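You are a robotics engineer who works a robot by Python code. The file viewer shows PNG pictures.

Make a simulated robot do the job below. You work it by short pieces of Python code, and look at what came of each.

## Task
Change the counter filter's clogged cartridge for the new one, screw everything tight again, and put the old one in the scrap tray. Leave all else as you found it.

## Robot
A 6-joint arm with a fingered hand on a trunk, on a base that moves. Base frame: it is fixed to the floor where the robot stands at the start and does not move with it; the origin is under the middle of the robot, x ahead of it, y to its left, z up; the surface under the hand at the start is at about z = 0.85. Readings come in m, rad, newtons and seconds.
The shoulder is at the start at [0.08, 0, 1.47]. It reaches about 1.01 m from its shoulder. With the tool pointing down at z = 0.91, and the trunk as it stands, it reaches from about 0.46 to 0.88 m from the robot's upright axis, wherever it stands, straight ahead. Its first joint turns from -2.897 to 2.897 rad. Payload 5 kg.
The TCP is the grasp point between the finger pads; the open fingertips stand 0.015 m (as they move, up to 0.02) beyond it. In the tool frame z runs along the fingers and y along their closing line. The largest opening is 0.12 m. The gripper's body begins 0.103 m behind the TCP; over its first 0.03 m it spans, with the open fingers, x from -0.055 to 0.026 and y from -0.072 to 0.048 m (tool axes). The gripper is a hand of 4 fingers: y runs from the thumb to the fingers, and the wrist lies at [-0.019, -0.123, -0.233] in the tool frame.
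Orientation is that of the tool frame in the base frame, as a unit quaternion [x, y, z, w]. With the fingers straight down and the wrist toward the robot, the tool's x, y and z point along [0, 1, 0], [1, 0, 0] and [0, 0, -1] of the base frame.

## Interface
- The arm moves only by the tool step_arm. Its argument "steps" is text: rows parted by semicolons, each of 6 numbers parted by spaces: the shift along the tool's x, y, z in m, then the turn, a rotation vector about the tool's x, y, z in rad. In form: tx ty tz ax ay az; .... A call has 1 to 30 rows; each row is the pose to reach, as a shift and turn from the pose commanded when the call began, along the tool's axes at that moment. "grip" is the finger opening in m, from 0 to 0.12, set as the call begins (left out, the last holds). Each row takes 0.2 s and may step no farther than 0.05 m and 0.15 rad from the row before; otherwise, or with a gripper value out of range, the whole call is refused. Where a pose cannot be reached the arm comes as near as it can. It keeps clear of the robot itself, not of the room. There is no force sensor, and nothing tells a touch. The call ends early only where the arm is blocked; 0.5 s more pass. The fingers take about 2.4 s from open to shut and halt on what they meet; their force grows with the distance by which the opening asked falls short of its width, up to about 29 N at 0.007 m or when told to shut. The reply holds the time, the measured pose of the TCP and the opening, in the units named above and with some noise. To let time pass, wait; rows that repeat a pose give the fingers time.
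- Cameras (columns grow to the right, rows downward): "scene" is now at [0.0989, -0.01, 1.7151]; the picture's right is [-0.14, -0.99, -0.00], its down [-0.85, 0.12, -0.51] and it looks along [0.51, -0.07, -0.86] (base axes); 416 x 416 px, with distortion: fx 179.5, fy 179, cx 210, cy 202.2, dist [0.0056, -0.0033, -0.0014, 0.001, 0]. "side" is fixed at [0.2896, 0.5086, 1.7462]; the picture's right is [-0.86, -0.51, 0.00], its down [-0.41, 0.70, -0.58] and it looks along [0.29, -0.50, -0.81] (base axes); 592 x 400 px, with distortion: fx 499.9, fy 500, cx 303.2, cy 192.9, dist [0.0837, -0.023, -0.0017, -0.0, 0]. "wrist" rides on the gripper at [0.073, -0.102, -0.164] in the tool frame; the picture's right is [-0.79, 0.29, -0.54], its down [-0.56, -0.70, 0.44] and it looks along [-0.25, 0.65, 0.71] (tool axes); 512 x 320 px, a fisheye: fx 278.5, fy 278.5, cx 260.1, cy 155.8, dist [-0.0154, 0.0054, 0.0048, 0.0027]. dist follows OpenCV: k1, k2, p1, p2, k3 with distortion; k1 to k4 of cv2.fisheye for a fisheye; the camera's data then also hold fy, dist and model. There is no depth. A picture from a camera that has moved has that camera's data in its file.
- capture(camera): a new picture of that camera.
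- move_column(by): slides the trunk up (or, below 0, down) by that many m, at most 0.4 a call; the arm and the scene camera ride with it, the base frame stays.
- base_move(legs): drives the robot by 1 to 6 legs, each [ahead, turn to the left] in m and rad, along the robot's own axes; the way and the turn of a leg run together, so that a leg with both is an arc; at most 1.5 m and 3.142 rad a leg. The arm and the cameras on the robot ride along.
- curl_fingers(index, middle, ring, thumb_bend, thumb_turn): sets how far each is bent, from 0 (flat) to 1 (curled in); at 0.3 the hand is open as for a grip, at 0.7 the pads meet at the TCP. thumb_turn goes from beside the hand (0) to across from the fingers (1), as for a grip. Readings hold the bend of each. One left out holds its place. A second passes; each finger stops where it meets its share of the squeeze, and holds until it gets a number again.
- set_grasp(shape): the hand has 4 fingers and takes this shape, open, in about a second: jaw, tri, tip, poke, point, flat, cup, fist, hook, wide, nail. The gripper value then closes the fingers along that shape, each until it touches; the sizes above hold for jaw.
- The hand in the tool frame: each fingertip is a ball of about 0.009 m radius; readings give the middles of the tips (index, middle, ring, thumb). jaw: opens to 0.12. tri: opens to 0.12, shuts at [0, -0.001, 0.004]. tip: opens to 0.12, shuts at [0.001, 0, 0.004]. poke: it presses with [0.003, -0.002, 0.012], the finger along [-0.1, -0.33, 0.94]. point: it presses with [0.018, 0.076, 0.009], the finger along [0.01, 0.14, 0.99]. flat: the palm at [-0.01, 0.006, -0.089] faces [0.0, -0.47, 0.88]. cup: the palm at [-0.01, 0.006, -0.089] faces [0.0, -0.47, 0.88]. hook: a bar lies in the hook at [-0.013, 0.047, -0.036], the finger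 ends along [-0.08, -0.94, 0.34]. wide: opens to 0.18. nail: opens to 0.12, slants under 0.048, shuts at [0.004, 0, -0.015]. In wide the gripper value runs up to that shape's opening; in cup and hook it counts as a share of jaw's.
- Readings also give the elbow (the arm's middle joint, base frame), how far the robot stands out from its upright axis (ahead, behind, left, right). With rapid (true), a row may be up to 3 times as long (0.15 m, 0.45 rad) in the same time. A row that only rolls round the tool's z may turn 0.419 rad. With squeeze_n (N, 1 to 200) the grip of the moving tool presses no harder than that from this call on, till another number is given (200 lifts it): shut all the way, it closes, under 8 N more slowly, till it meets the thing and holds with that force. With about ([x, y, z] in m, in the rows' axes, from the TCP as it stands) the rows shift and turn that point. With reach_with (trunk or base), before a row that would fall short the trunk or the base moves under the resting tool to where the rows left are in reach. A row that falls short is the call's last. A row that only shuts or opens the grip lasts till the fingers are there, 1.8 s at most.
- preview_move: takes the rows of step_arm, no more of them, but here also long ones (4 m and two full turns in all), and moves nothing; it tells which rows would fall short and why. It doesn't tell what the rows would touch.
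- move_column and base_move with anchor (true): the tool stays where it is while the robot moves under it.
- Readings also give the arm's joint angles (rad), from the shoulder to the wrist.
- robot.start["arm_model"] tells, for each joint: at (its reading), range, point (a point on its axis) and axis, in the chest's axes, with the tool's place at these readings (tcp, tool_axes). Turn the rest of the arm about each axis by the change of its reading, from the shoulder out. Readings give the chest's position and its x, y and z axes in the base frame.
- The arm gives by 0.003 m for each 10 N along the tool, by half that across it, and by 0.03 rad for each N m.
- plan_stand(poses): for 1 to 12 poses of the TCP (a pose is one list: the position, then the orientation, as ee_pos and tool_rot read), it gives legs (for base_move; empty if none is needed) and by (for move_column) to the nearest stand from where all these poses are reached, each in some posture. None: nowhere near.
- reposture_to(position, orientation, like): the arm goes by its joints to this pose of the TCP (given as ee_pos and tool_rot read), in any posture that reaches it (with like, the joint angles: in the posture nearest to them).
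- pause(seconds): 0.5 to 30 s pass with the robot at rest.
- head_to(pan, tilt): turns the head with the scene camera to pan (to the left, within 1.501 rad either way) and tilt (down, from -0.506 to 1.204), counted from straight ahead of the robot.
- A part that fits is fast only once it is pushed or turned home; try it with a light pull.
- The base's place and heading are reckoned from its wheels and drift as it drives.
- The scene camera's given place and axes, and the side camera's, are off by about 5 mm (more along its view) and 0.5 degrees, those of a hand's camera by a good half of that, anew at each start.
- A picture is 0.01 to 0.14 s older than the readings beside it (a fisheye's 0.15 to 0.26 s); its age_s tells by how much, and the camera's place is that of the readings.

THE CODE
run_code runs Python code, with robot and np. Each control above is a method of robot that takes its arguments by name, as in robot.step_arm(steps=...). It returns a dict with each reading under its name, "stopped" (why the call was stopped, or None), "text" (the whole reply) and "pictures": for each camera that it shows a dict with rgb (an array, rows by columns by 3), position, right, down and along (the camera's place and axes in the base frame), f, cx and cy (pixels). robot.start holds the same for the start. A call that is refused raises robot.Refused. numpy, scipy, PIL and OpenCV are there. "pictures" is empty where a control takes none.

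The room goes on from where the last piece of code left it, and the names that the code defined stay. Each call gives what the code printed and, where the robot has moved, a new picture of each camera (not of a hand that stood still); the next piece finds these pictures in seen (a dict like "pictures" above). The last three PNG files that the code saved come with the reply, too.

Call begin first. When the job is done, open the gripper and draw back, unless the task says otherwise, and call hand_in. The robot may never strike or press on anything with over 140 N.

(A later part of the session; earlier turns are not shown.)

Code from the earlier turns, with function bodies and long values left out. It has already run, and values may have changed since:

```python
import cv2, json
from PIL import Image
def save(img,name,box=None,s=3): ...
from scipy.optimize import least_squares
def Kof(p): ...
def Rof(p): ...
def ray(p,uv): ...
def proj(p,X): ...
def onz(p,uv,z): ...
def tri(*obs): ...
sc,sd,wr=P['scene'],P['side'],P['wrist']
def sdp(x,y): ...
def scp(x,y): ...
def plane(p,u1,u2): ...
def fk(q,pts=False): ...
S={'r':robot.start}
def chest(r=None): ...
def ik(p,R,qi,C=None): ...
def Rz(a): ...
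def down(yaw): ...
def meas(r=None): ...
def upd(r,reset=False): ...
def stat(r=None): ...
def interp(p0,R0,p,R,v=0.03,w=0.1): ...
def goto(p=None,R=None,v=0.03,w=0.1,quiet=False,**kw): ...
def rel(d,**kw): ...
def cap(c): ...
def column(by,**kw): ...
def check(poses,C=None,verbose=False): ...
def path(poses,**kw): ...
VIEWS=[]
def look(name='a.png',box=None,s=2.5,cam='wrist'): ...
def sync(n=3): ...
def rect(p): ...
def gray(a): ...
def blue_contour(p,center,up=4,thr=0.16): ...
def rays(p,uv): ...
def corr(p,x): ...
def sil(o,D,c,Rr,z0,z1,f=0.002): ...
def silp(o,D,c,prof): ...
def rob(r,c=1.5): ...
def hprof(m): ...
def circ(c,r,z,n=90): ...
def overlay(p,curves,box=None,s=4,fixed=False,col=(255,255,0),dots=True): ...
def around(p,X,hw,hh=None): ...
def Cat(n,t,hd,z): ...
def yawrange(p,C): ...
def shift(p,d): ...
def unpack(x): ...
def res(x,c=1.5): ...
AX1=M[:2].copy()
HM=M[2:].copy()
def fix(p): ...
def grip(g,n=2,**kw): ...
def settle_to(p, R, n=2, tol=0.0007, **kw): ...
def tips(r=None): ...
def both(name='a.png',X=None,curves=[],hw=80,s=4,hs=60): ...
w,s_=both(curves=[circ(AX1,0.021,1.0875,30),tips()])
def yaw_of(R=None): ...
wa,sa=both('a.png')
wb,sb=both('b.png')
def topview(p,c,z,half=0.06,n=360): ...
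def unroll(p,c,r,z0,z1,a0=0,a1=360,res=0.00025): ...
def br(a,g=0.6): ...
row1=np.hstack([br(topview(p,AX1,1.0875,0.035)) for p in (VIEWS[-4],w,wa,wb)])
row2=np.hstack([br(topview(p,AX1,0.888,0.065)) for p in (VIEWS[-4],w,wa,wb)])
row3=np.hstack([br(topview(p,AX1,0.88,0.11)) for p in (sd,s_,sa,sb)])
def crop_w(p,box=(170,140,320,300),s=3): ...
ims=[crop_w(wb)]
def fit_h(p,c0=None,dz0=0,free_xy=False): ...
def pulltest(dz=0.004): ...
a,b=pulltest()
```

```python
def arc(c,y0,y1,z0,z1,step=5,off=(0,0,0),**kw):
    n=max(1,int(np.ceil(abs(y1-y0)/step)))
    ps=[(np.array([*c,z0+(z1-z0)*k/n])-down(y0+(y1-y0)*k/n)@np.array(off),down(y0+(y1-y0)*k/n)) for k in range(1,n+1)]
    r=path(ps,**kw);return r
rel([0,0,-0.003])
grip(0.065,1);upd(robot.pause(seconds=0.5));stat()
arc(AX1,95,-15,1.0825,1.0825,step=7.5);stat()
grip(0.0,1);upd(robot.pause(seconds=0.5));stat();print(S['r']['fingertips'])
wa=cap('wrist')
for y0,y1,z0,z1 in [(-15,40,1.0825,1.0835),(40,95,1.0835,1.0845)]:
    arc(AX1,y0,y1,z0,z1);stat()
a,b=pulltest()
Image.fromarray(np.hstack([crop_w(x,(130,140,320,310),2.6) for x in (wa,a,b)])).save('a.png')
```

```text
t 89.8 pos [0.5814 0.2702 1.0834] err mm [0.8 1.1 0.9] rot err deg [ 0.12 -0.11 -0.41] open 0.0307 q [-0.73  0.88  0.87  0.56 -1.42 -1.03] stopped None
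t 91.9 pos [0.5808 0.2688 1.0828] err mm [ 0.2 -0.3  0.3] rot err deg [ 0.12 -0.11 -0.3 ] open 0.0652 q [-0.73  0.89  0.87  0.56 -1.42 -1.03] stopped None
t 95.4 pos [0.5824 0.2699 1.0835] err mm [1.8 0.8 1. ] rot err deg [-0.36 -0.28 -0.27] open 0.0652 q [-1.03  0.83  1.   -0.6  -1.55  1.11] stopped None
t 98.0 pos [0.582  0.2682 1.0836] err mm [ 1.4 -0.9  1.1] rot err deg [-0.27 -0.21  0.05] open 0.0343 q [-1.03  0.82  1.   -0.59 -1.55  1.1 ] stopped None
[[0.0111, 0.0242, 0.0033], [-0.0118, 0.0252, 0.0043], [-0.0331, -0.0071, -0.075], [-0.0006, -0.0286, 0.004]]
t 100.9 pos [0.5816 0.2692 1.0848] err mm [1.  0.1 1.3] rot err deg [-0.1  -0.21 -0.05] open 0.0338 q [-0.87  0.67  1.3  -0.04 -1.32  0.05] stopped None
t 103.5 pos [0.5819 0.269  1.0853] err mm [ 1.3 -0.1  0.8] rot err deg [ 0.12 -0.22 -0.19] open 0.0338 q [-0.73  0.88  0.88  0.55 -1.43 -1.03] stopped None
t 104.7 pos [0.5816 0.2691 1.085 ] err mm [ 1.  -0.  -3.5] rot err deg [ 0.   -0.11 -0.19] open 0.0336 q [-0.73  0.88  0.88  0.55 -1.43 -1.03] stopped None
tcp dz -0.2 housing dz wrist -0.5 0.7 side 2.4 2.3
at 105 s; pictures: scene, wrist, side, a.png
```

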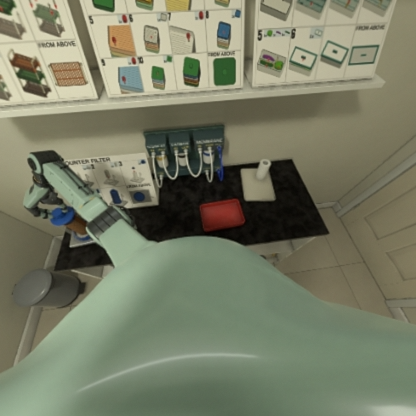

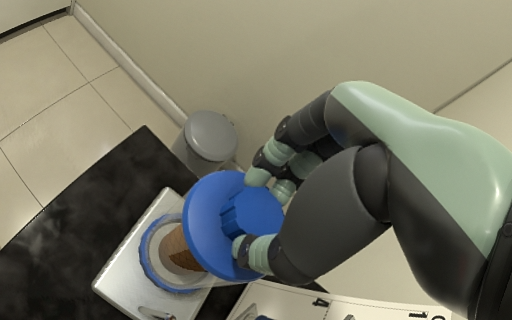

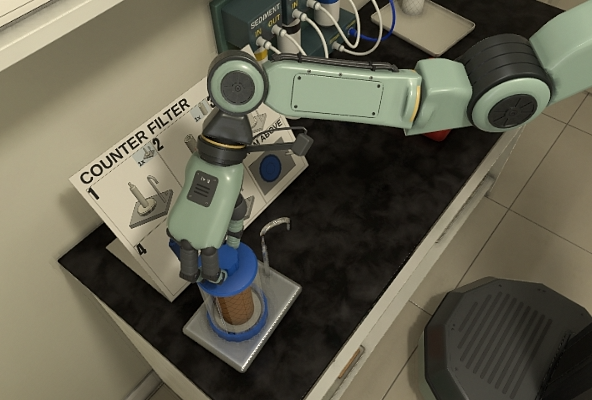

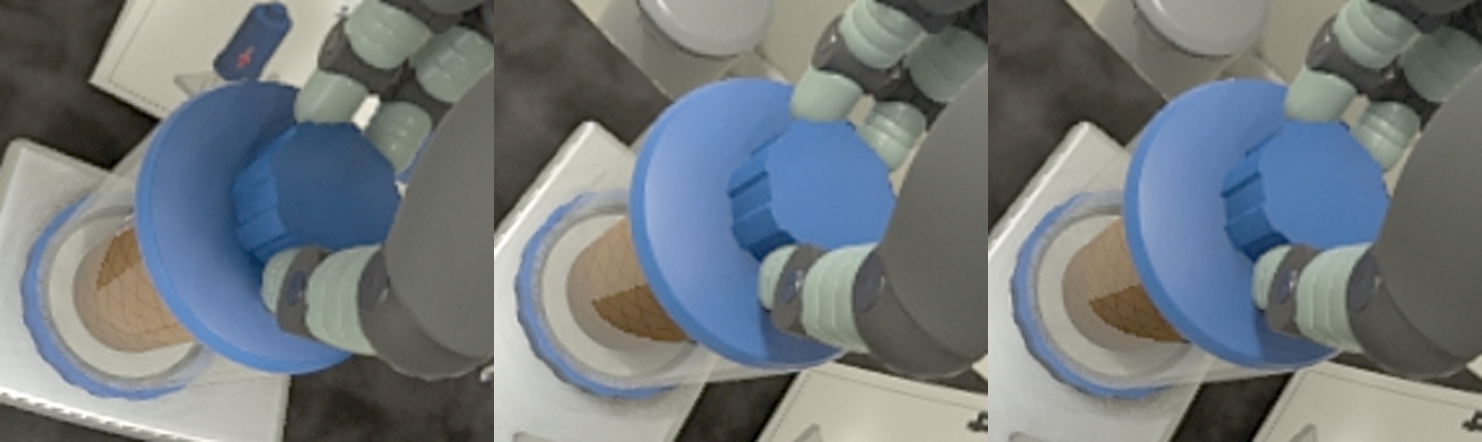

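```python
TOT=215;ZH=1.0835
def unscrew_stroke(z):
    goto([*AX1,z],v=0.004,quiet=True)
    grip(0.065,1);upd(robot.pause(seconds=0.5))
    arc(AX1,95,-15,z,z,step=7.5)
    grip(0.0,1);upd(robot.pause(seconds=0.5));stat()
    wa=cap('wrist')
    arc(AX1,-15,95,z,z+0.0012);stat()
    z0=meas()[0][2]
    a,b=pulltest()
    return wa,a,b,meas()[0][2]-z0
rows=[]
for k in range(2):
    wa,a,b,dz=unscrew_stroke(ZH);ZH+=0.001;TOT+=110
    rows.append(np.hstack([crop_w(x,(130,140,320,310),2.4) for x in (wa,a,b)]))
    print('TOT',TOT,dz)
    if dz>0.0017: break
Image.fromarray(np.vstack(rows)).save('a.png')
```

```text
t 114.6 pos [0.581 0.269 1.083] err mm [ 0.4 -0.1 -0.5] rot err deg [ 0.    0.   -0.27] open 0.0321 q [-1.03  0.82  1.   -0.59 -1.55  1.11] stopped None
t 119.5 pos [0.5802 0.2681 1.0843] err mm [-0.4 -1.  -0.4] rot err deg [ 0.23  0.01 -0.19] open 0.0311 q [-0.73  0.89  0.87  0.56 -1.42 -1.03] stopped None
t 120.7 pos [0.5802 0.2681 1.0847] err mm [-0.4 -1.  -4. ] rot err deg [ 0.11  0.   -0.19] open 0.031 q [-0.73  0.89  0.88  0.56 -1.43 -1.03] stopped None
tcp dz 0.4 housing dz wrist -1.7 1.0 side 3.2 3.2
TOT 325 0.00039999999999995595
t 129.8 pos [0.5816 0.2692 1.0847] err mm [1.  0.1 0.2] rot err deg [-0.15 -0.55 -0.27] open 0.0345 q [-1.03  0.82  1.   -0.6  -1.55  1.11] stopped None
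t 134.6 pos [0.5808 0.2691 1.0871] err mm [ 0.2 -0.   1.4] rot err deg [ 0.24 -0.22 -0.19] open 0.032 q [-0.73  0.89  0.88  0.56 -1.43 -1.03] stopped None
t 135.8 pos [0.5807 0.2691 1.0874] err mm [ 0.1 -0.  -2.3] rot err deg [ 0.    0.   -0.41] open 0.032 q [-0.73  0.88  0.89  0.55 -1.43 -1.02] stopped None
tcp dz 0.3 housing dz wrist 2.4 3.4 side 4.2 4.2
TOT 435 0.00029999999999996696
at 136 s; pictures: scene, wrist, side, a.png
```

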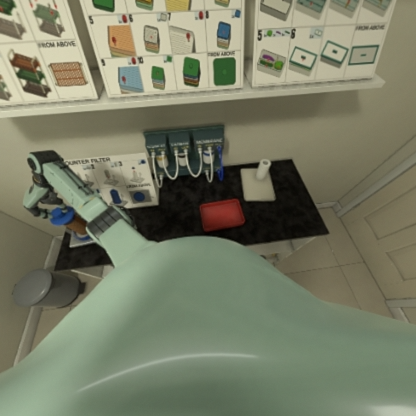

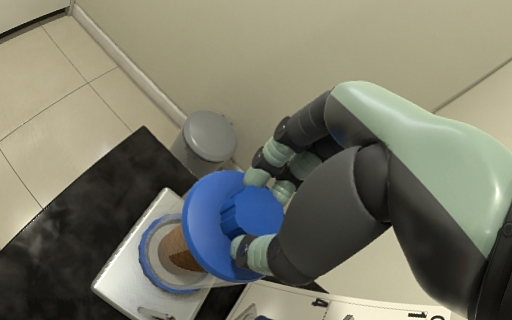

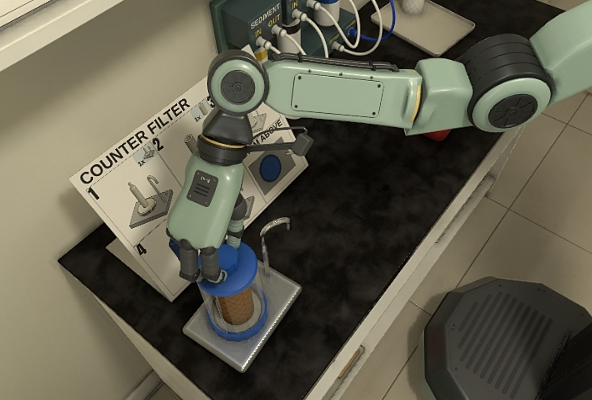

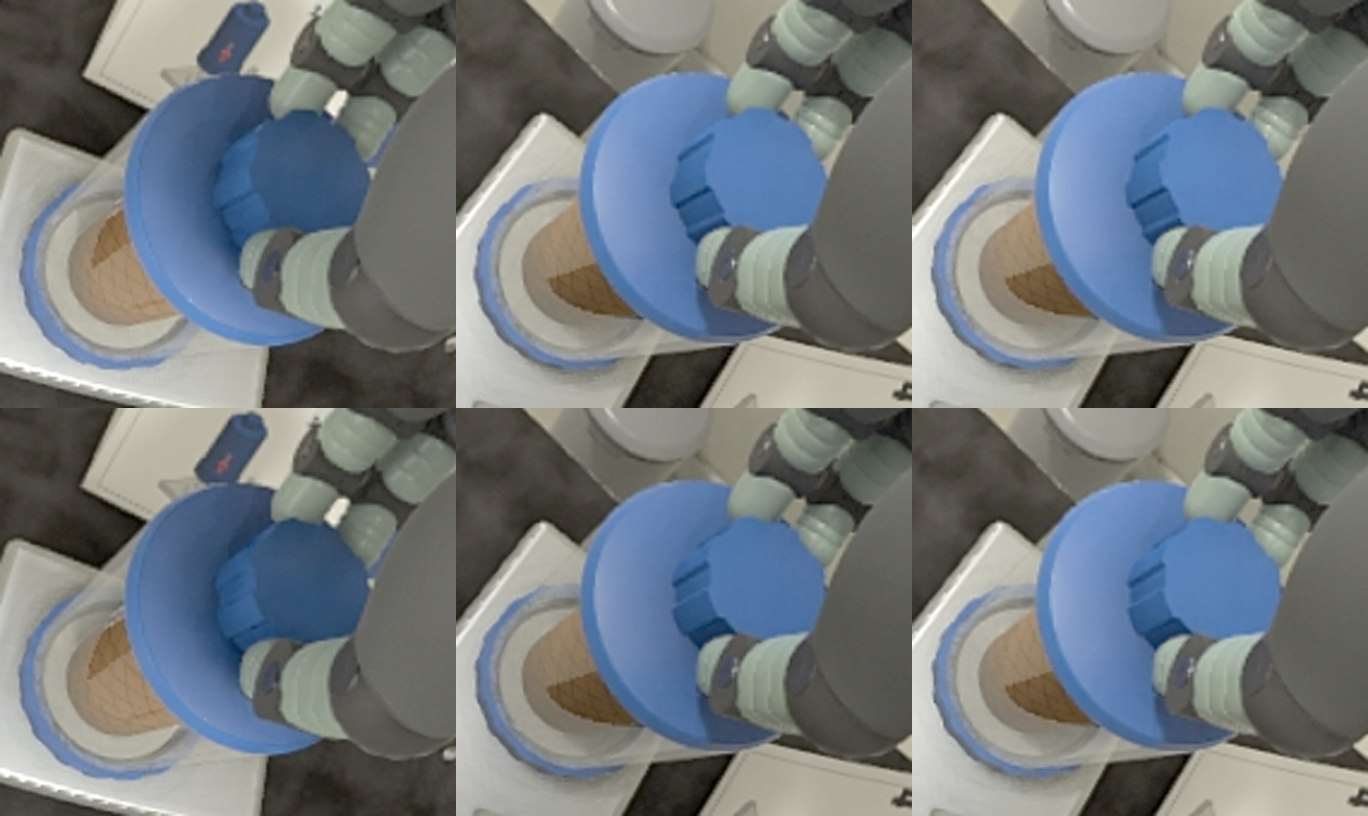

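```python
rows=[]
for k in range(3):
    wa,a,b,dz=unscrew_stroke(ZH);ZH+=0.001;TOT+=110
    rows.append(np.hstack([crop_w(x,(130,140,320,310),2.4) for x in (wa,a,b)]))
    print('TOT',TOT,dz)
    if dz>0.0015: break
Image.fromarray(np.vstack(rows)).save('a.png')
```

```text
t 145.8 pos [0.5813 0.2687 1.0856] err mm [ 0.7 -0.4  0.1] rot err deg [-0.02 -0.16 -0.11] open 0.0331 q [-1.03  0.82  1.01 -0.59 -1.55  1.1 ] stopped None
t 150.6 pos [0.5814 0.2693 1.0871] err mm [0.8 0.2 0.4] rot err deg [-0.11 -0.12 -0.3 ] open 0.0325 q [-0.73  0.89  0.88  0.55 -1.43 -1.03] stopped None
t 151.8 pos [0.5813 0.2693 1.0874] err mm [ 0.7  0.2 -3.3] rot err deg [-0.11 -0.12 -0.41] open 0.0325 q [-0.73  0.89  0.88  0.55 -1.43 -1.02] stopped None
tcp dz 0.3 housing dz wrist 3.0 1.6 side 5.1 5.1
TOT 545 0.00029999999999996696
t 162.1 pos [0.581  0.2693 1.0868] err mm [0.4 0.2 0.3] rot err deg [ 0.03 -0.41 -0.27] open 0.0321 q [-1.03  0.82  1.01 -0.6  -1.55  1.1 ] stopped None
t 166.9 pos [0.5804 0.2693 1.0863] err mm [-0.2  0.2 -1.4] rot err deg [ 0.12 -0.11 -0.3 ] open 0.0317 q [-0.73  0.89  0.88  0.55 -1.43 -1.03] stopped None
t 168.2 pos [0.5804 0.2693 1.0866] err mm [-0.2  0.2 -5.1] rot err deg [ 0.    0.   -0.41] open 0.0315 q [-0.73  0.89  0.89  0.55 -1.44 -1.02] stopped None
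tcp dz 0.3 housing dz wrist 5.1 2.8 side 5.8 5.8
TOT 655 0.00029999999999996696
t 177.1 pos [0.5812 0.2673 1.0887] err mm [ 0.6 -1.8  1.2] rot err deg [ 0.14 -0.18 -0.21] open 0.0339 q [-1.03  0.82  1.02 -0.59 -1.56  1.1 ] stopped None
t 181.9 pos [0.5823 0.2691 1.0883] err mm [ 1.7 -0.  -0.4] rot err deg [ 0.24 -0.22 -0.19] open 0.0327 q [-0.73  0.89  0.89  0.55 -1.43 -1.03] stopped None
t 183.0 pos [0.5823 0.2691 1.0886] err mm [ 1.7 -0.  -4.1] rot err deg [ 0.12 -0.11 -0.19] open 0.0327 q [-0.73  0.89  0.89  0.55 -1.44 -1.02] stopped None
tcp dz 0.4 housing dz wrist 6.2 6.3 side 6.6 6.6
TOT 765 0.00039999999999995595
at 184 s; pictures: scene, wrist, side, a.png
```

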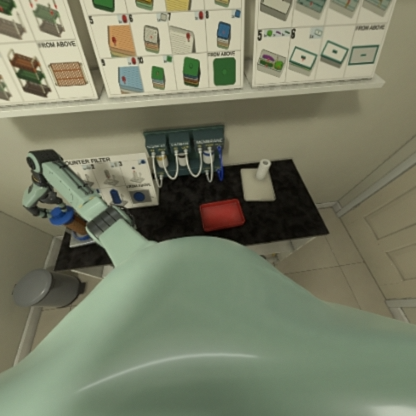

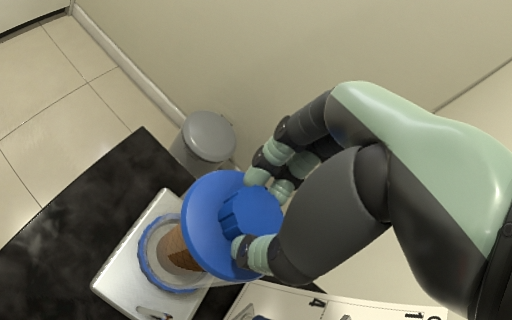

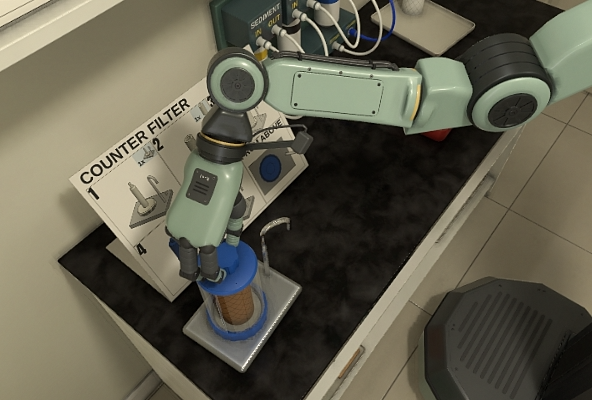

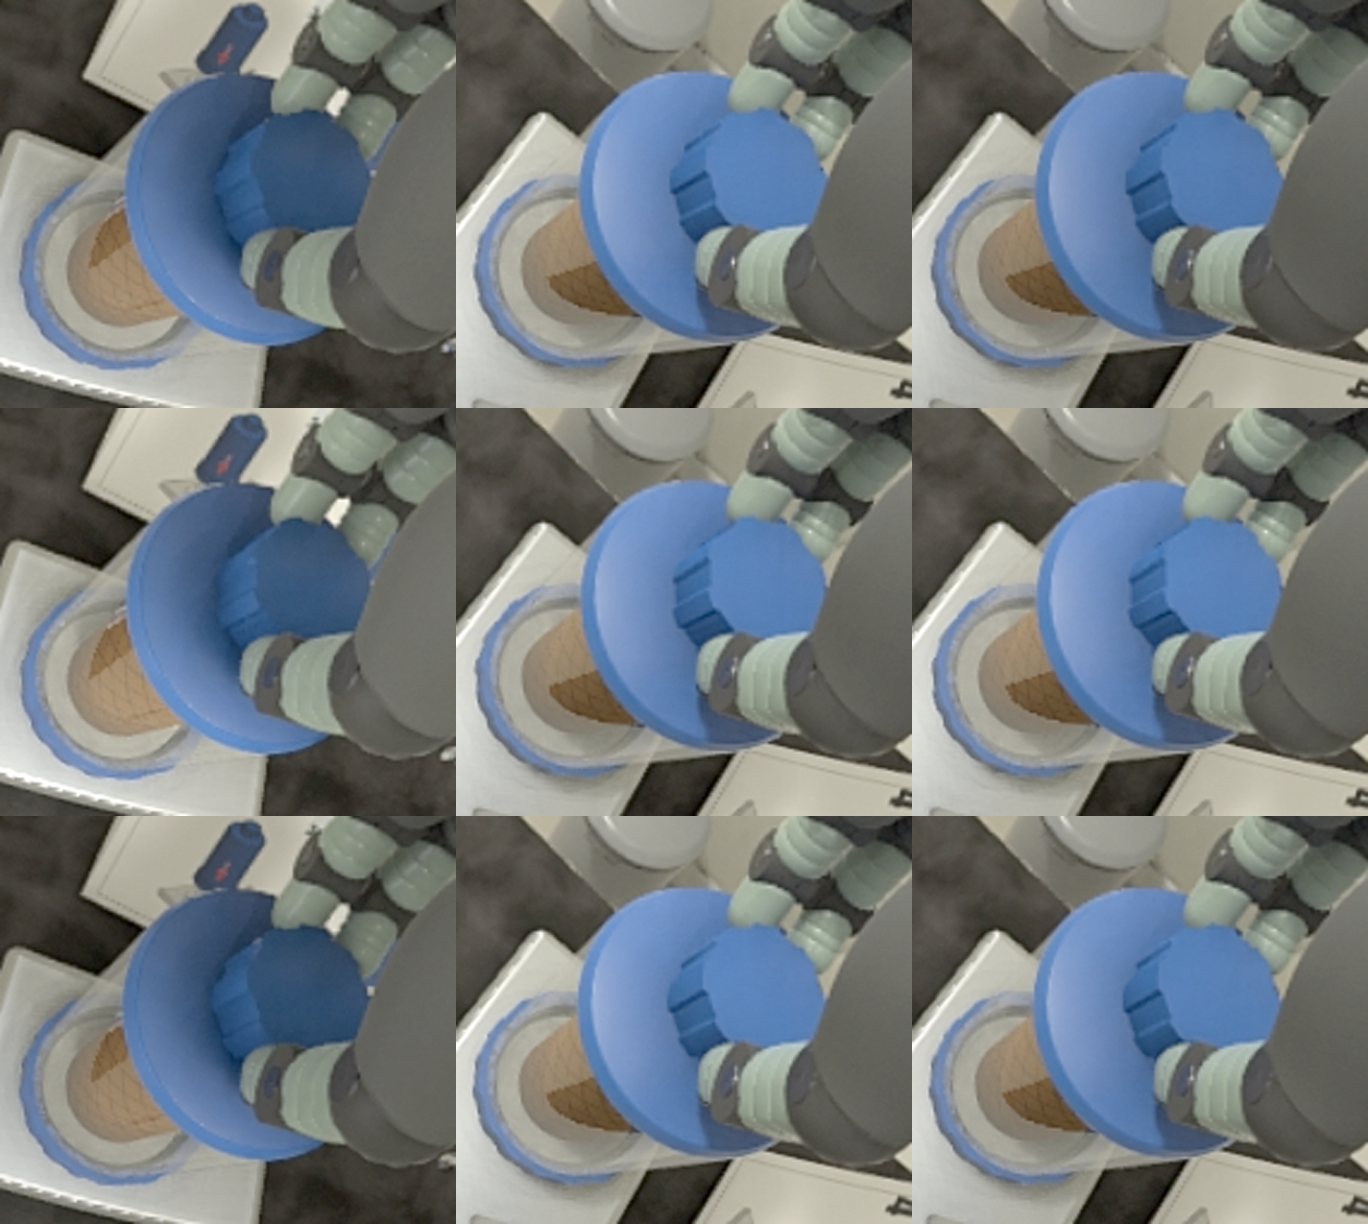

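```python
rows=[];ZH=1.088
for k in range(3):
    wa,a,b,dz=unscrew_stroke(ZH);ZH+=0.0009;TOT+=110
    rows.append(np.hstack([crop_w(x,(130,140,320,310),2.4) for x in (wa,a,b)]))
    print('TOT',TOT,dz)
    if dz>0.0015: break
Image.fromarray(np.vstack(rows)).save('a.png')
```

```text
t 192.0 pos [0.5817 0.2685 1.0882] err mm [ 1.1 -0.6  0.2] rot err deg [ 0.21 -0.27 -0.27] open 0.035 q [-1.03  0.82  1.02 -0.59 -1.56  1.1 ] stopped None
t 196.8 pos [0.5818 0.2693 1.0897] err mm [1.2 0.2 0.5] rot err deg [ 0.35 -0.1  -0.19] open 0.0327 q [-0.73  0.89  0.88  0.56 -1.43 -1.03] stopped None
t 198.0 pos [0.5817 0.2693 1.09  ] err mm [ 1.1  0.2 -3.2] rot err deg [ 0.23  0.01 -0.3 ] open 0.0324 q [-0.73  0.89  0.89  0.55 -1.44 -1.02] stopped None
tcp dz 0.3 housing dz wrist 7.1 4.0 side 7.7 7.6
TOT 875 0.000300000000000189
t 207.3 pos [0.5814 0.2684 1.0897] err mm [ 0.8 -0.7  0.8] rot err deg [-0.25 -0.05 -0.02] open 0.0318 q [-1.03  0.83  1.01 -0.59 -1.56  1.1 ] stopped None
t 212.1 pos [0.5809 0.2697 1.0904] err mm [0.3 0.6 0.3] rot err deg [ 0.24 -0.22 -0.19] open 0.0313 q [-0.73  0.89  0.89  0.56 -1.44 -1.03] stopped None
t 213.2 pos [0.5809 0.2696 1.0906] err mm [ 0.3  0.5 -3.5] rot err deg [ 0.12 -0.11 -0.19] open 0.0311 q [-0.73  0.89  0.89  0.56 -1.44 -1.02] stopped None
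tcp dz 0.2 housing dz wrist 6.4 6.4 side 8.5 8.6
TOT 985 0.00019999999999997797
t 222.3 pos [0.5816 0.2683 1.0903] err mm [ 1.  -0.8  0.5] rot err deg [-0.27 -0.21 -0.37] open 0.0322 q [-1.03  0.83  1.02 -0.6  -1.56  1.1 ] stopped None
t 227.2 pos [0.5809 0.2689 1.0905] err mm [ 0.3 -0.2 -0.5] rot err deg [ 0.01 -0.23 -0.19] open 0.0313 q [-0.73  0.89  0.89  0.55 -1.44 -1.02] stopped None
t 228.7 pos [0.5812 0.2682 1.0936] err mm [ 0.6 -0.9 -1.4] rot err deg [ 0.   -0.11 -0.19] open 0.0316 q [-0.73  0.89  0.9   0.55 -1.45 -1.02] stopped None
tcp dz 3.3 housing dz wrist -0.8 4.4 side 11.6 15.1
TOT 1095 0.0031999999999998696
at 229 s; pictures: scene, wrist, side, a.png
```

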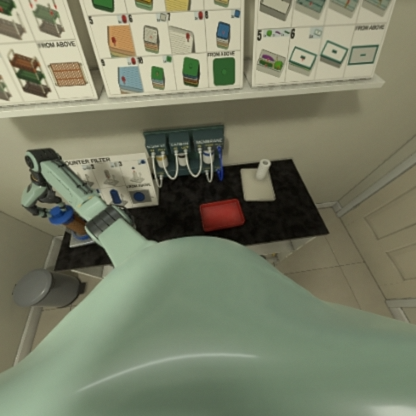

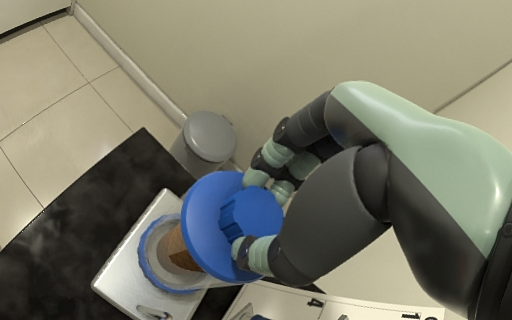

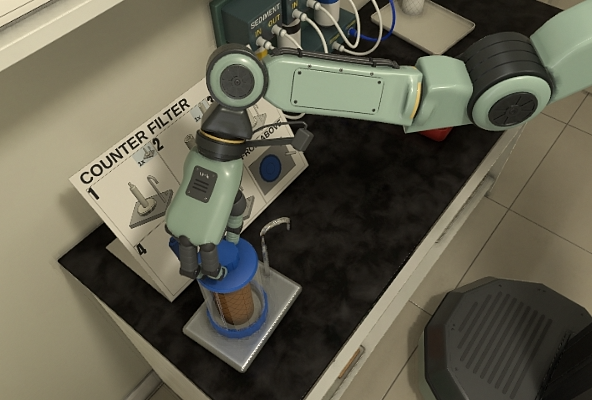

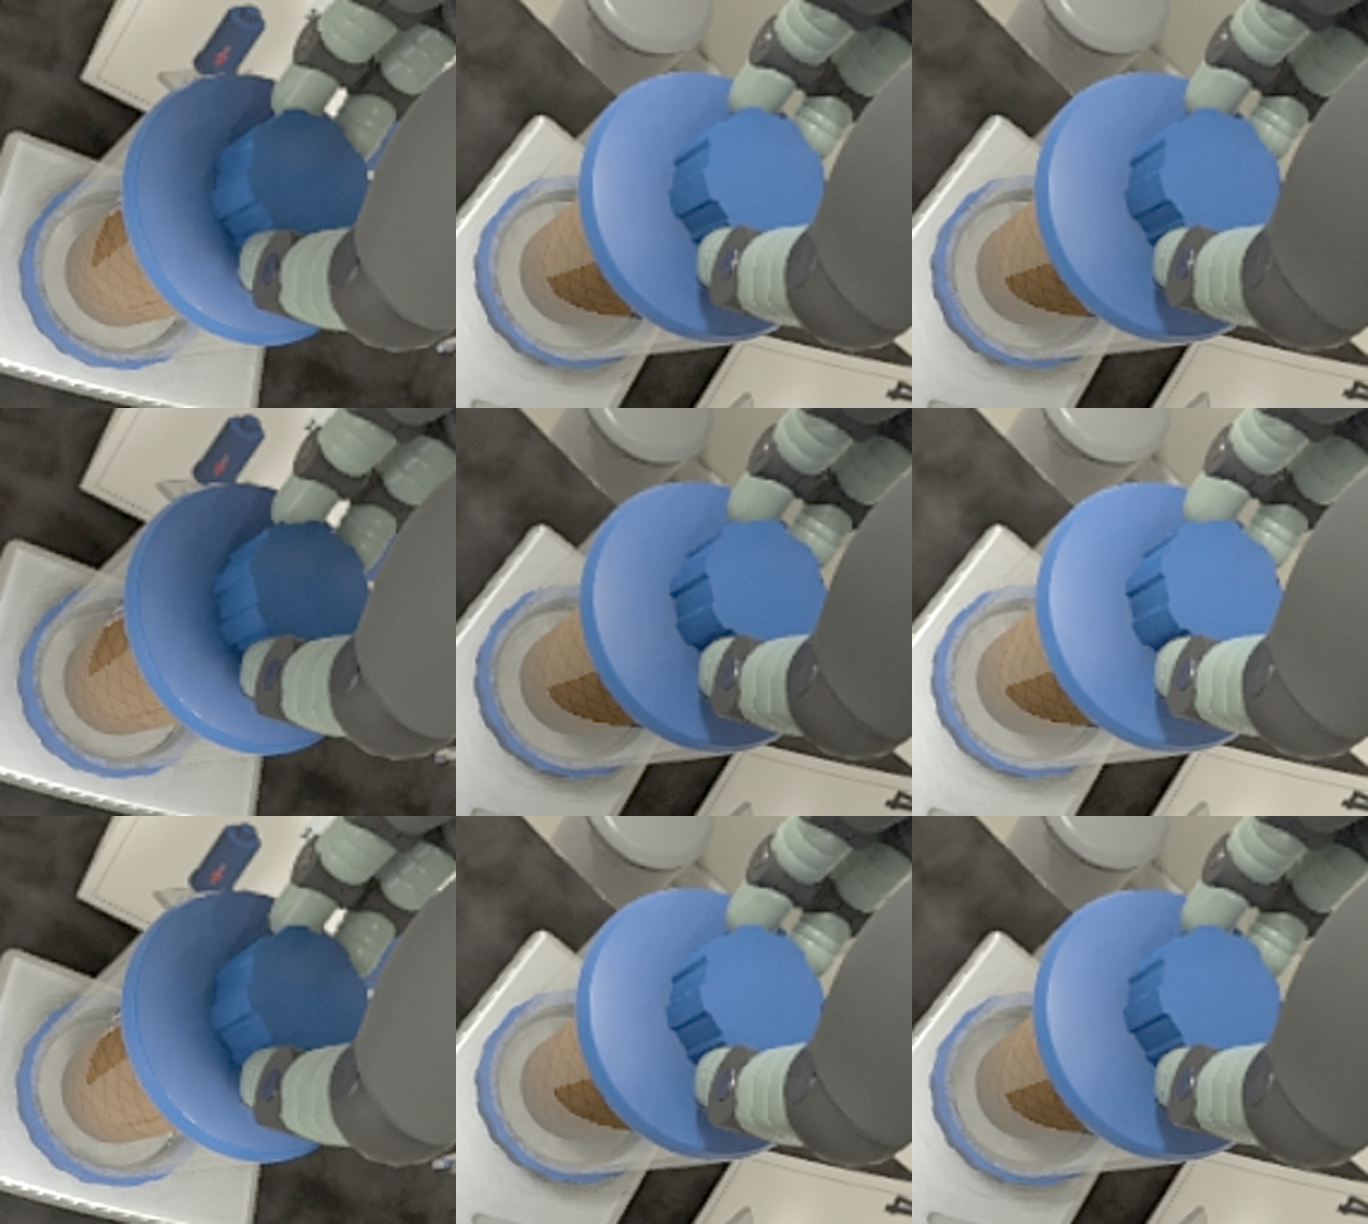

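```python
goto([*AX1,1.125],v=0.006)
arc(AX1,95,45,1.125,1.135);stat()
goto([*AX1,1.18],v=0.01)
dz=meas()[0][2]-1.081
cs=[circ(AX1,r,z+dz,40) for r,z in hprof(HM)]+[circ(AX1,0.052,0.875+dz,50),circ(AX1,0.052,0.892+dz,50)]
w,s_=both(X=[*AX1,1.05],curves=cs,hw=110,s=3.3,hs=85)
```

```text
t 230.8 pos [0.5823 0.2689 1.1244] err mm [ 1.7 -0.2 -0.6] rot err deg [-0.11 -0.12 -0.19] open 0.0089 q [-0.73  0.91  0.95  0.55 -1.51 -0.98] stopped None
t 233.4 pos [0.5822 0.2671 1.1348] err mm [ 1.6 -2.  -0.2] rot err deg [ 0.    0.   -0.18] open 0.0001 q [-0.85  0.72  1.36  0.03 -1.44 -0.04] stopped None
t 235.1 pos [0.5817 0.2681 1.1806] err mm [ 1.1 -1.   0.6] rot err deg [-0.11  0.04 -0.03] open 0.0001 q [-0.85  0.77  1.4   0.03 -1.53 -0.04] stopped None
at 236 s; pictures: scene, wrist, side, a.png
```

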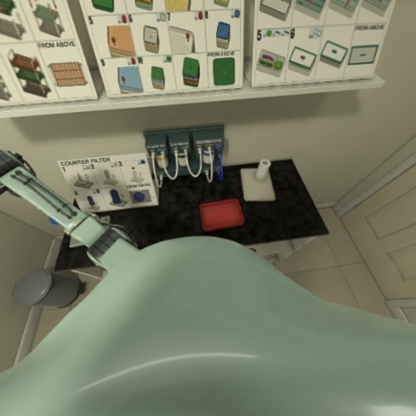

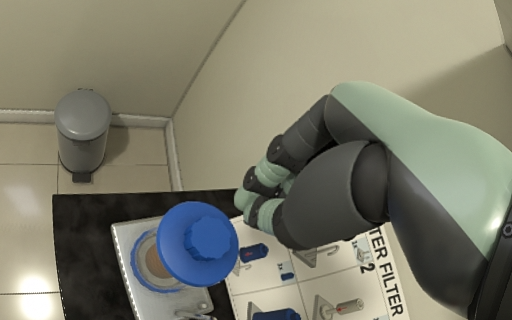

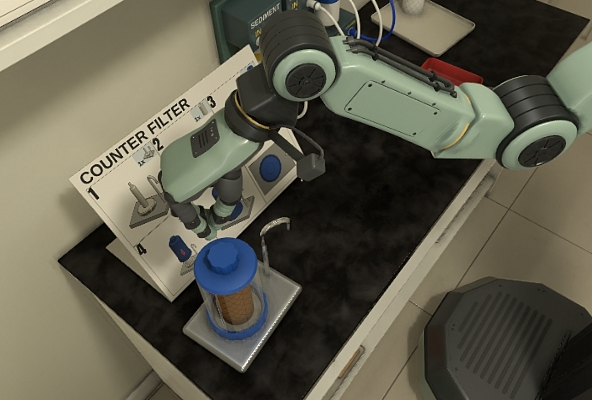

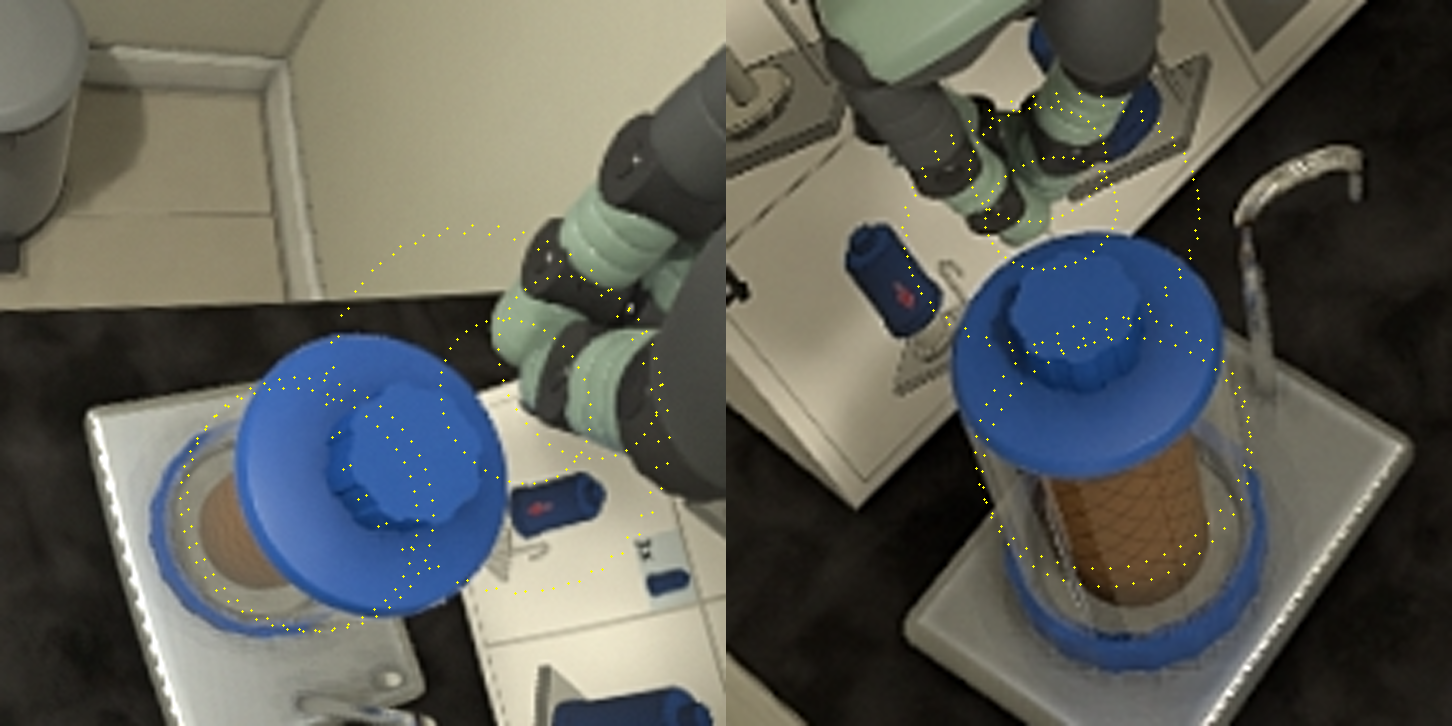

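```python
def fit_h2(ps,c0=None,dz0=0.009):
    c0=AX1 if c0 is None else c0
    Q=[fix(p) for p in ps];D=[rays(p,blue_contour(p,[*c0,1.06+dz0])[::4])@Rof(q).T for p,q in zip(ps,Q)]
    def f(x):
        m=HM.copy();m[[1,2,4]]+=x[0];c=c0+x[1:3]
        return np.concatenate([rob(silp(q['position'],d,c,hprof(m))/0.0007,1.0) for q,d in zip(Q,D)])
    s=least_squares(f,[dz0,0,0],x_scale=0.001);return s.x*1000
print('side only',fit_h(s_,dz0=0.009),fit_h(s_,dz0=0.009,free_xy=True),'ref',fit_h(sd,free_xy=True))
print(fit_h2([w,s_]))
grip(0.07,1)
goto([0.565,0.12,1.10],down(50))
w2=look('b.png',(90,0,330,260),4.5);s2=cap('side')
print(fit_h2([w,s_,w2]))
Image.fromarray(np.hstack([overlay(p,[],(170,220,310,380),5) for p in (sd,s2)])).save('a.png')
```

```text
side only [8.3775 0.     0.    ] [ 6.4949  0.8849 -0.4974] ref [-2.8245  1.0491 -0.8481]
[ 9.7479 -1.041   0.4108]
t 241.0 pos [0.5659 0.1204 1.1005] err mm [0.9 0.4 0.5] rot err deg [ 0.1  -0.4   0.01] open 0.0703 q [-0.64  0.46  1.72  0.21 -1.56 -0.29] stopped None
[ 6.8799  0.4452 -0.3556]
at 241 s; pictures: scene, wrist, side, b.png, a.png
```

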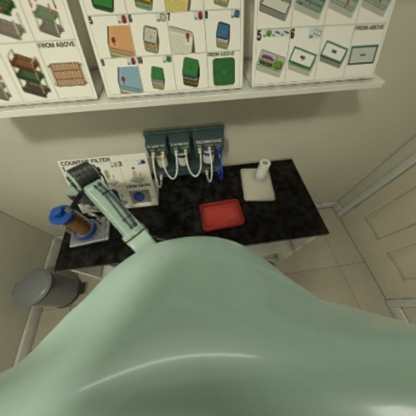

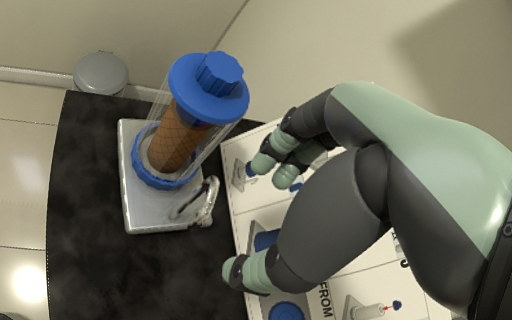

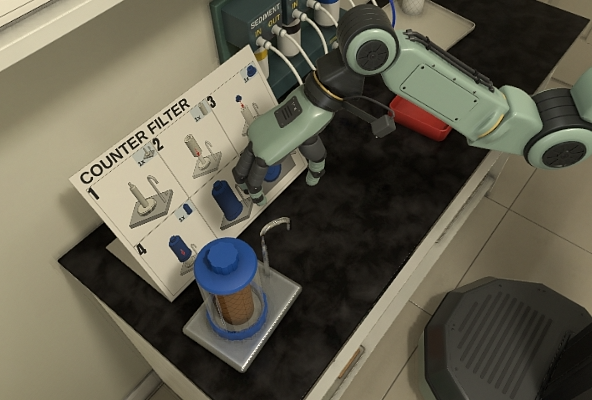

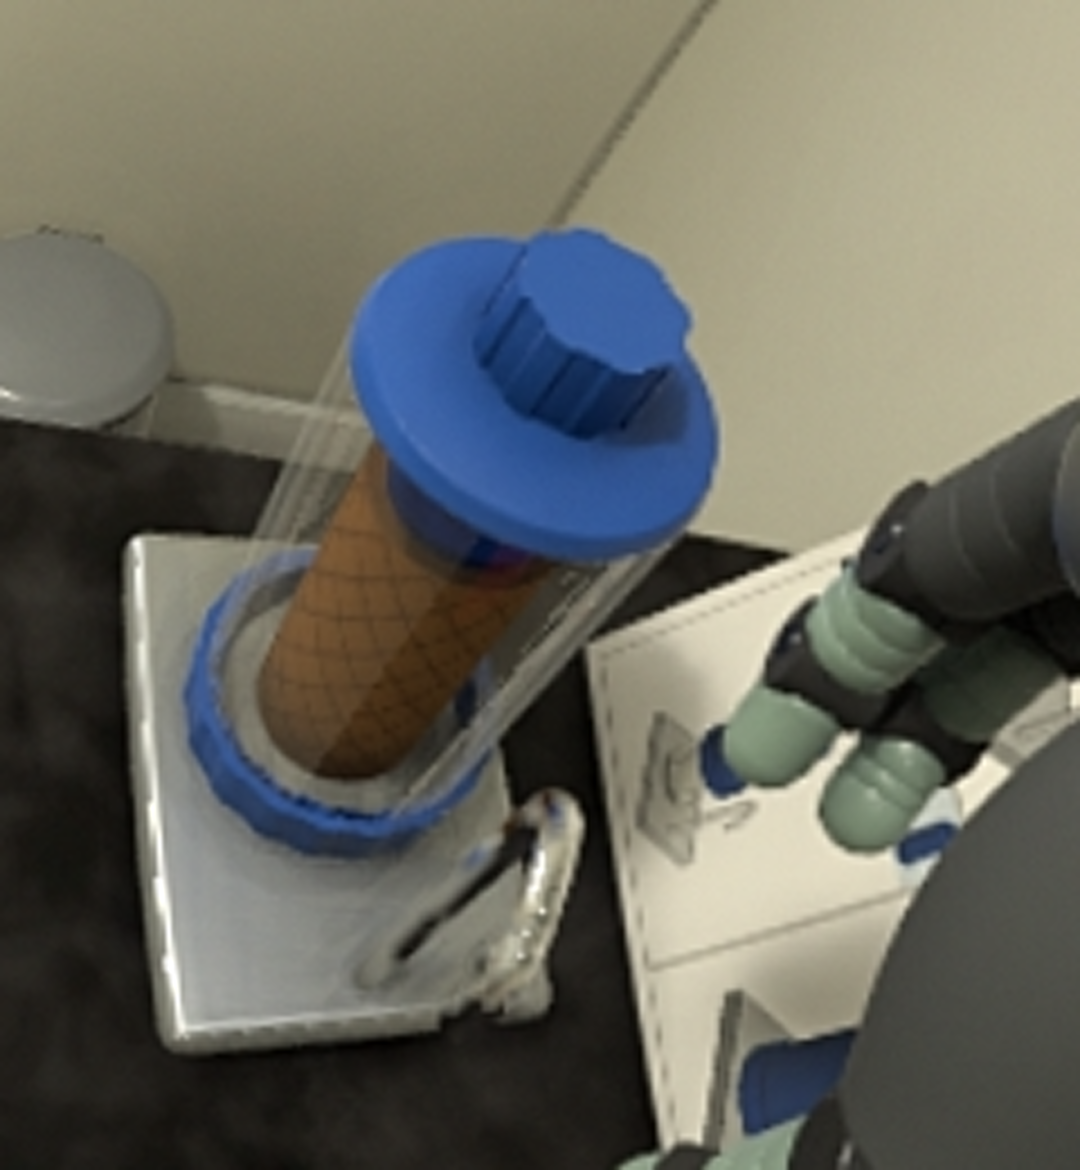

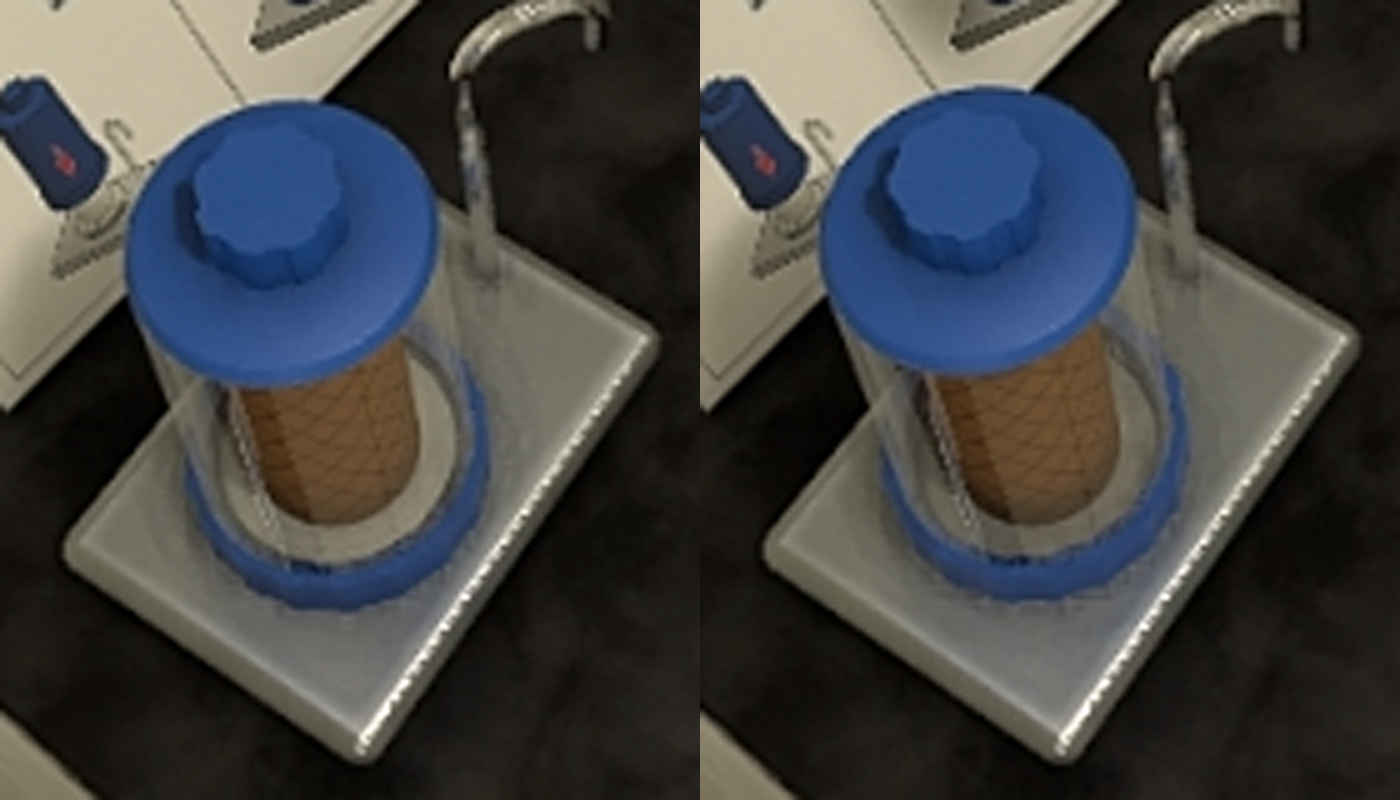

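```python
goto([0.565,0.15,1.14],down(40),quiet=True)
goto([*AX1,1.135],down(5),quiet=True)
settle_to(np.array([*AX1,1.115]),down(5))
goto([*AX1,1.0875],v=0.008)
grip(0.0,1);upd(robot.pause(seconds=0.5));stat();print(S['r']['fingertips'])
ims=[crop_w(cap('wrist'),(110,140,320,310),2.2)]
arc(AX1,5,60,1.0875,1.088);stat()
ims.append(crop_w(cap('wrist'),(110,140,320,310),2.2))
for k in range(4):
    rel([0,0,0.002],v=0.002);print(S['r']['fingertips'])
    upd(robot.pause(seconds=0.5));ims.append(crop_w(cap('wrist'),(110,140,320,310),2.2));print('side',fit_h(cap('side'),dz0=0.012))
    if meas()[0][2]-S['p'][2]<-0.004: break
while len(ims)<6: ims.append(ims[-1]*0)
Image.fromarray(np.vstack([np.hstack(ims[:3]),np.hstack(ims[3:])])).save('a.png')
```

```text
t 247.9 pos [0.5808 0.2683 1.1154] err mm [ 0.2 -0.8  0.4] rot err deg [ 0.01 -0.32  0.11] open 0.0703 q [-0.99  0.74  1.25 -0.44 -1.5   0.7 ] stopped None
t 249.1 pos [0.5805 0.2694 1.0875] err mm [-0.1  0.3  0. ] rot err deg [ 0.01 -0.32 -0.06] open 0.0703 q [-0.99  0.72  1.21 -0.44 -1.44  0.73] stopped None
t 251.7 pos [0.5802 0.2673 1.0862] err mm [-0.4 -1.8 -1.3] rot err deg [ 0.01 -0.32  0.11] open 0.0324 q [-0.99  0.72  1.21 -0.44 -1.44  0.73] stopped None
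[[0.0123, 0.0264, 0.0055], [-0.0112, 0.0252, 0.0037], [-0.033, -0.0078, -0.0753], [0.0001, -0.0283, 0.0038]]
t 254.3 pos [0.5832 0.2721 1.0893] err mm [2.6 3.  1.3] rot err deg [ 0.46 -0.48 -0.27] open 0.0202 q [-0.8   0.7   1.24  0.22 -1.32 -0.34] stopped None
t 255.2 pos [0.5808 0.2703 1.0918] err mm [0.2 1.2 1.8] rot err deg [ 0.43 -0.59 -0.27] open 0.005 q [-0.8   0.71  1.25  0.22 -1.33 -0.34] stopped None
[[0.011, 0.0061, 0.0028], [-0.0147, 0.0085, 0.0031], [-0.0337, -0.0049, -0.078], [-0.0019, 0.0031, -0.0033]]
side [-30.6853   0.       0.    ]
t 256.7 pos [0.5811 0.2691 1.0924] err mm [ 0.5 -0.   0.4] rot err deg [ 0.35 -0.45  0.09] open 0.0 q [-0.8   0.71  1.25  0.22 -1.34 -0.35] stopped None
[[0.0104, 0.0094, 0.0037], [-0.0101, 0.0062, 0.0037], [-0.0326, -0.0081, -0.0725], [0.0007, 0.001, 0.0002]]
side [-33.8452   0.       0.    ]
t 257.9 pos [0.5812 0.2691 1.0929] err mm [ 0.6 -0.  -1.1] rot err deg [ 0.13 -0.39 -0.02] open 0.0 q [-0.8   0.71  1.25  0.22 -1.34 -0.35] stopped None
[[0.0104, 0.0094, 0.0037], [-0.0101, 0.0062, 0.0037], [-0.0327, -0.006, -0.0771], [0.0007, 0.001, 0.0002]]
side [-33.5002   0.       0.    ]
t 259.0 pos [0.5822 0.2678 1.094 ] err mm [ 1.6 -1.3 -2. ] rot err deg [ 0.13 -0.39 -0.02] open 0.0 q [-0.8   0.71  1.25  0.22 -1.35 -0.35] stopped None
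[[0.0104, 0.0094, 0.0037], [-0.0101, 0.0062, 0.0037], [-0.0327, -0.006, -0.0771], [0.0007, 0.001, 0.0002]]
side [-31.525   0.      0.   ]
at 260 s; pictures: scene, wrist, side, a.png
```

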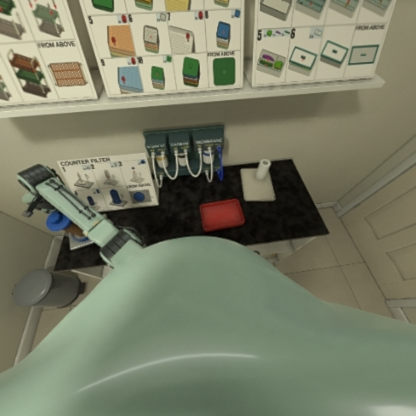

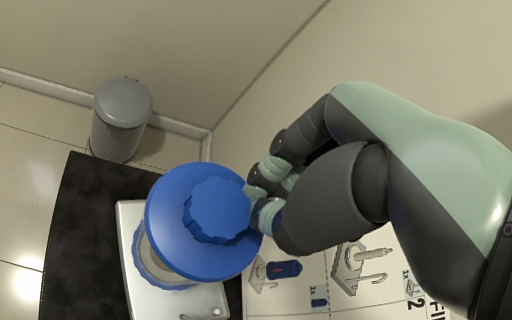

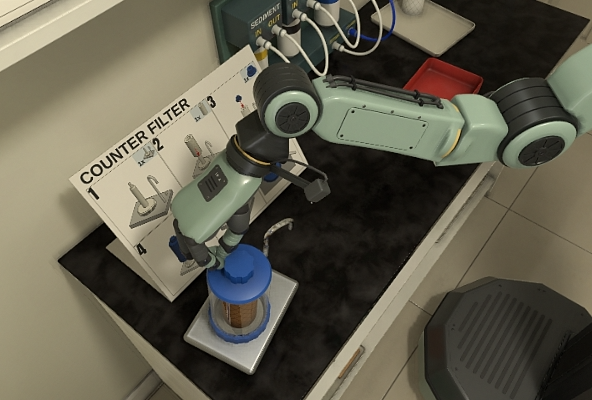

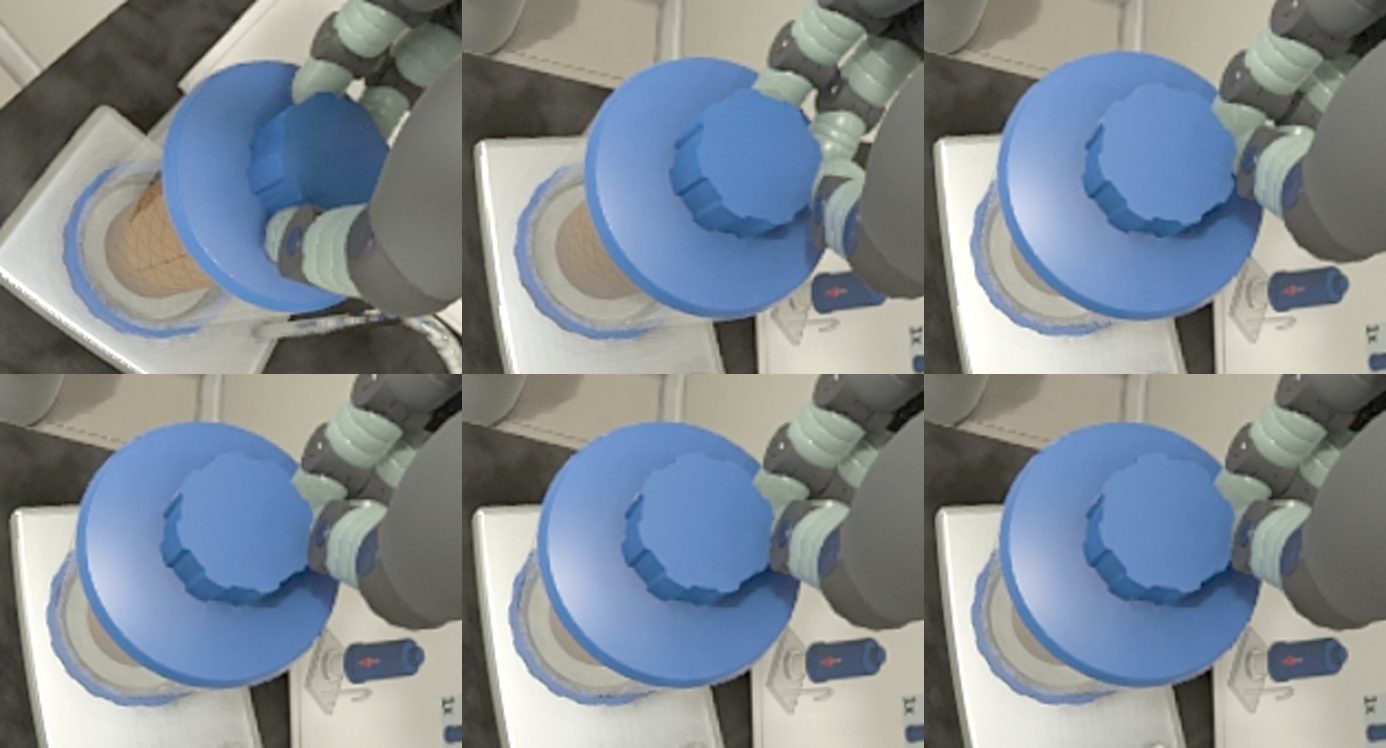

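```python
w3=cap('wrist');s3=cap('side');sc3=cap('scene')
Image.fromarray(np.hstack([overlay(p,[],(160,200,320,385),4.5) for p in (sd,s3)])).save('a.png')
save(w3['rgb'],'b.png',(100,140,320,320),5)
save(sc3['rgb'],'c.png',(30,180,130,270),8)
```

```text
at 260 s; pictures: a.png, b.png, c.png
```

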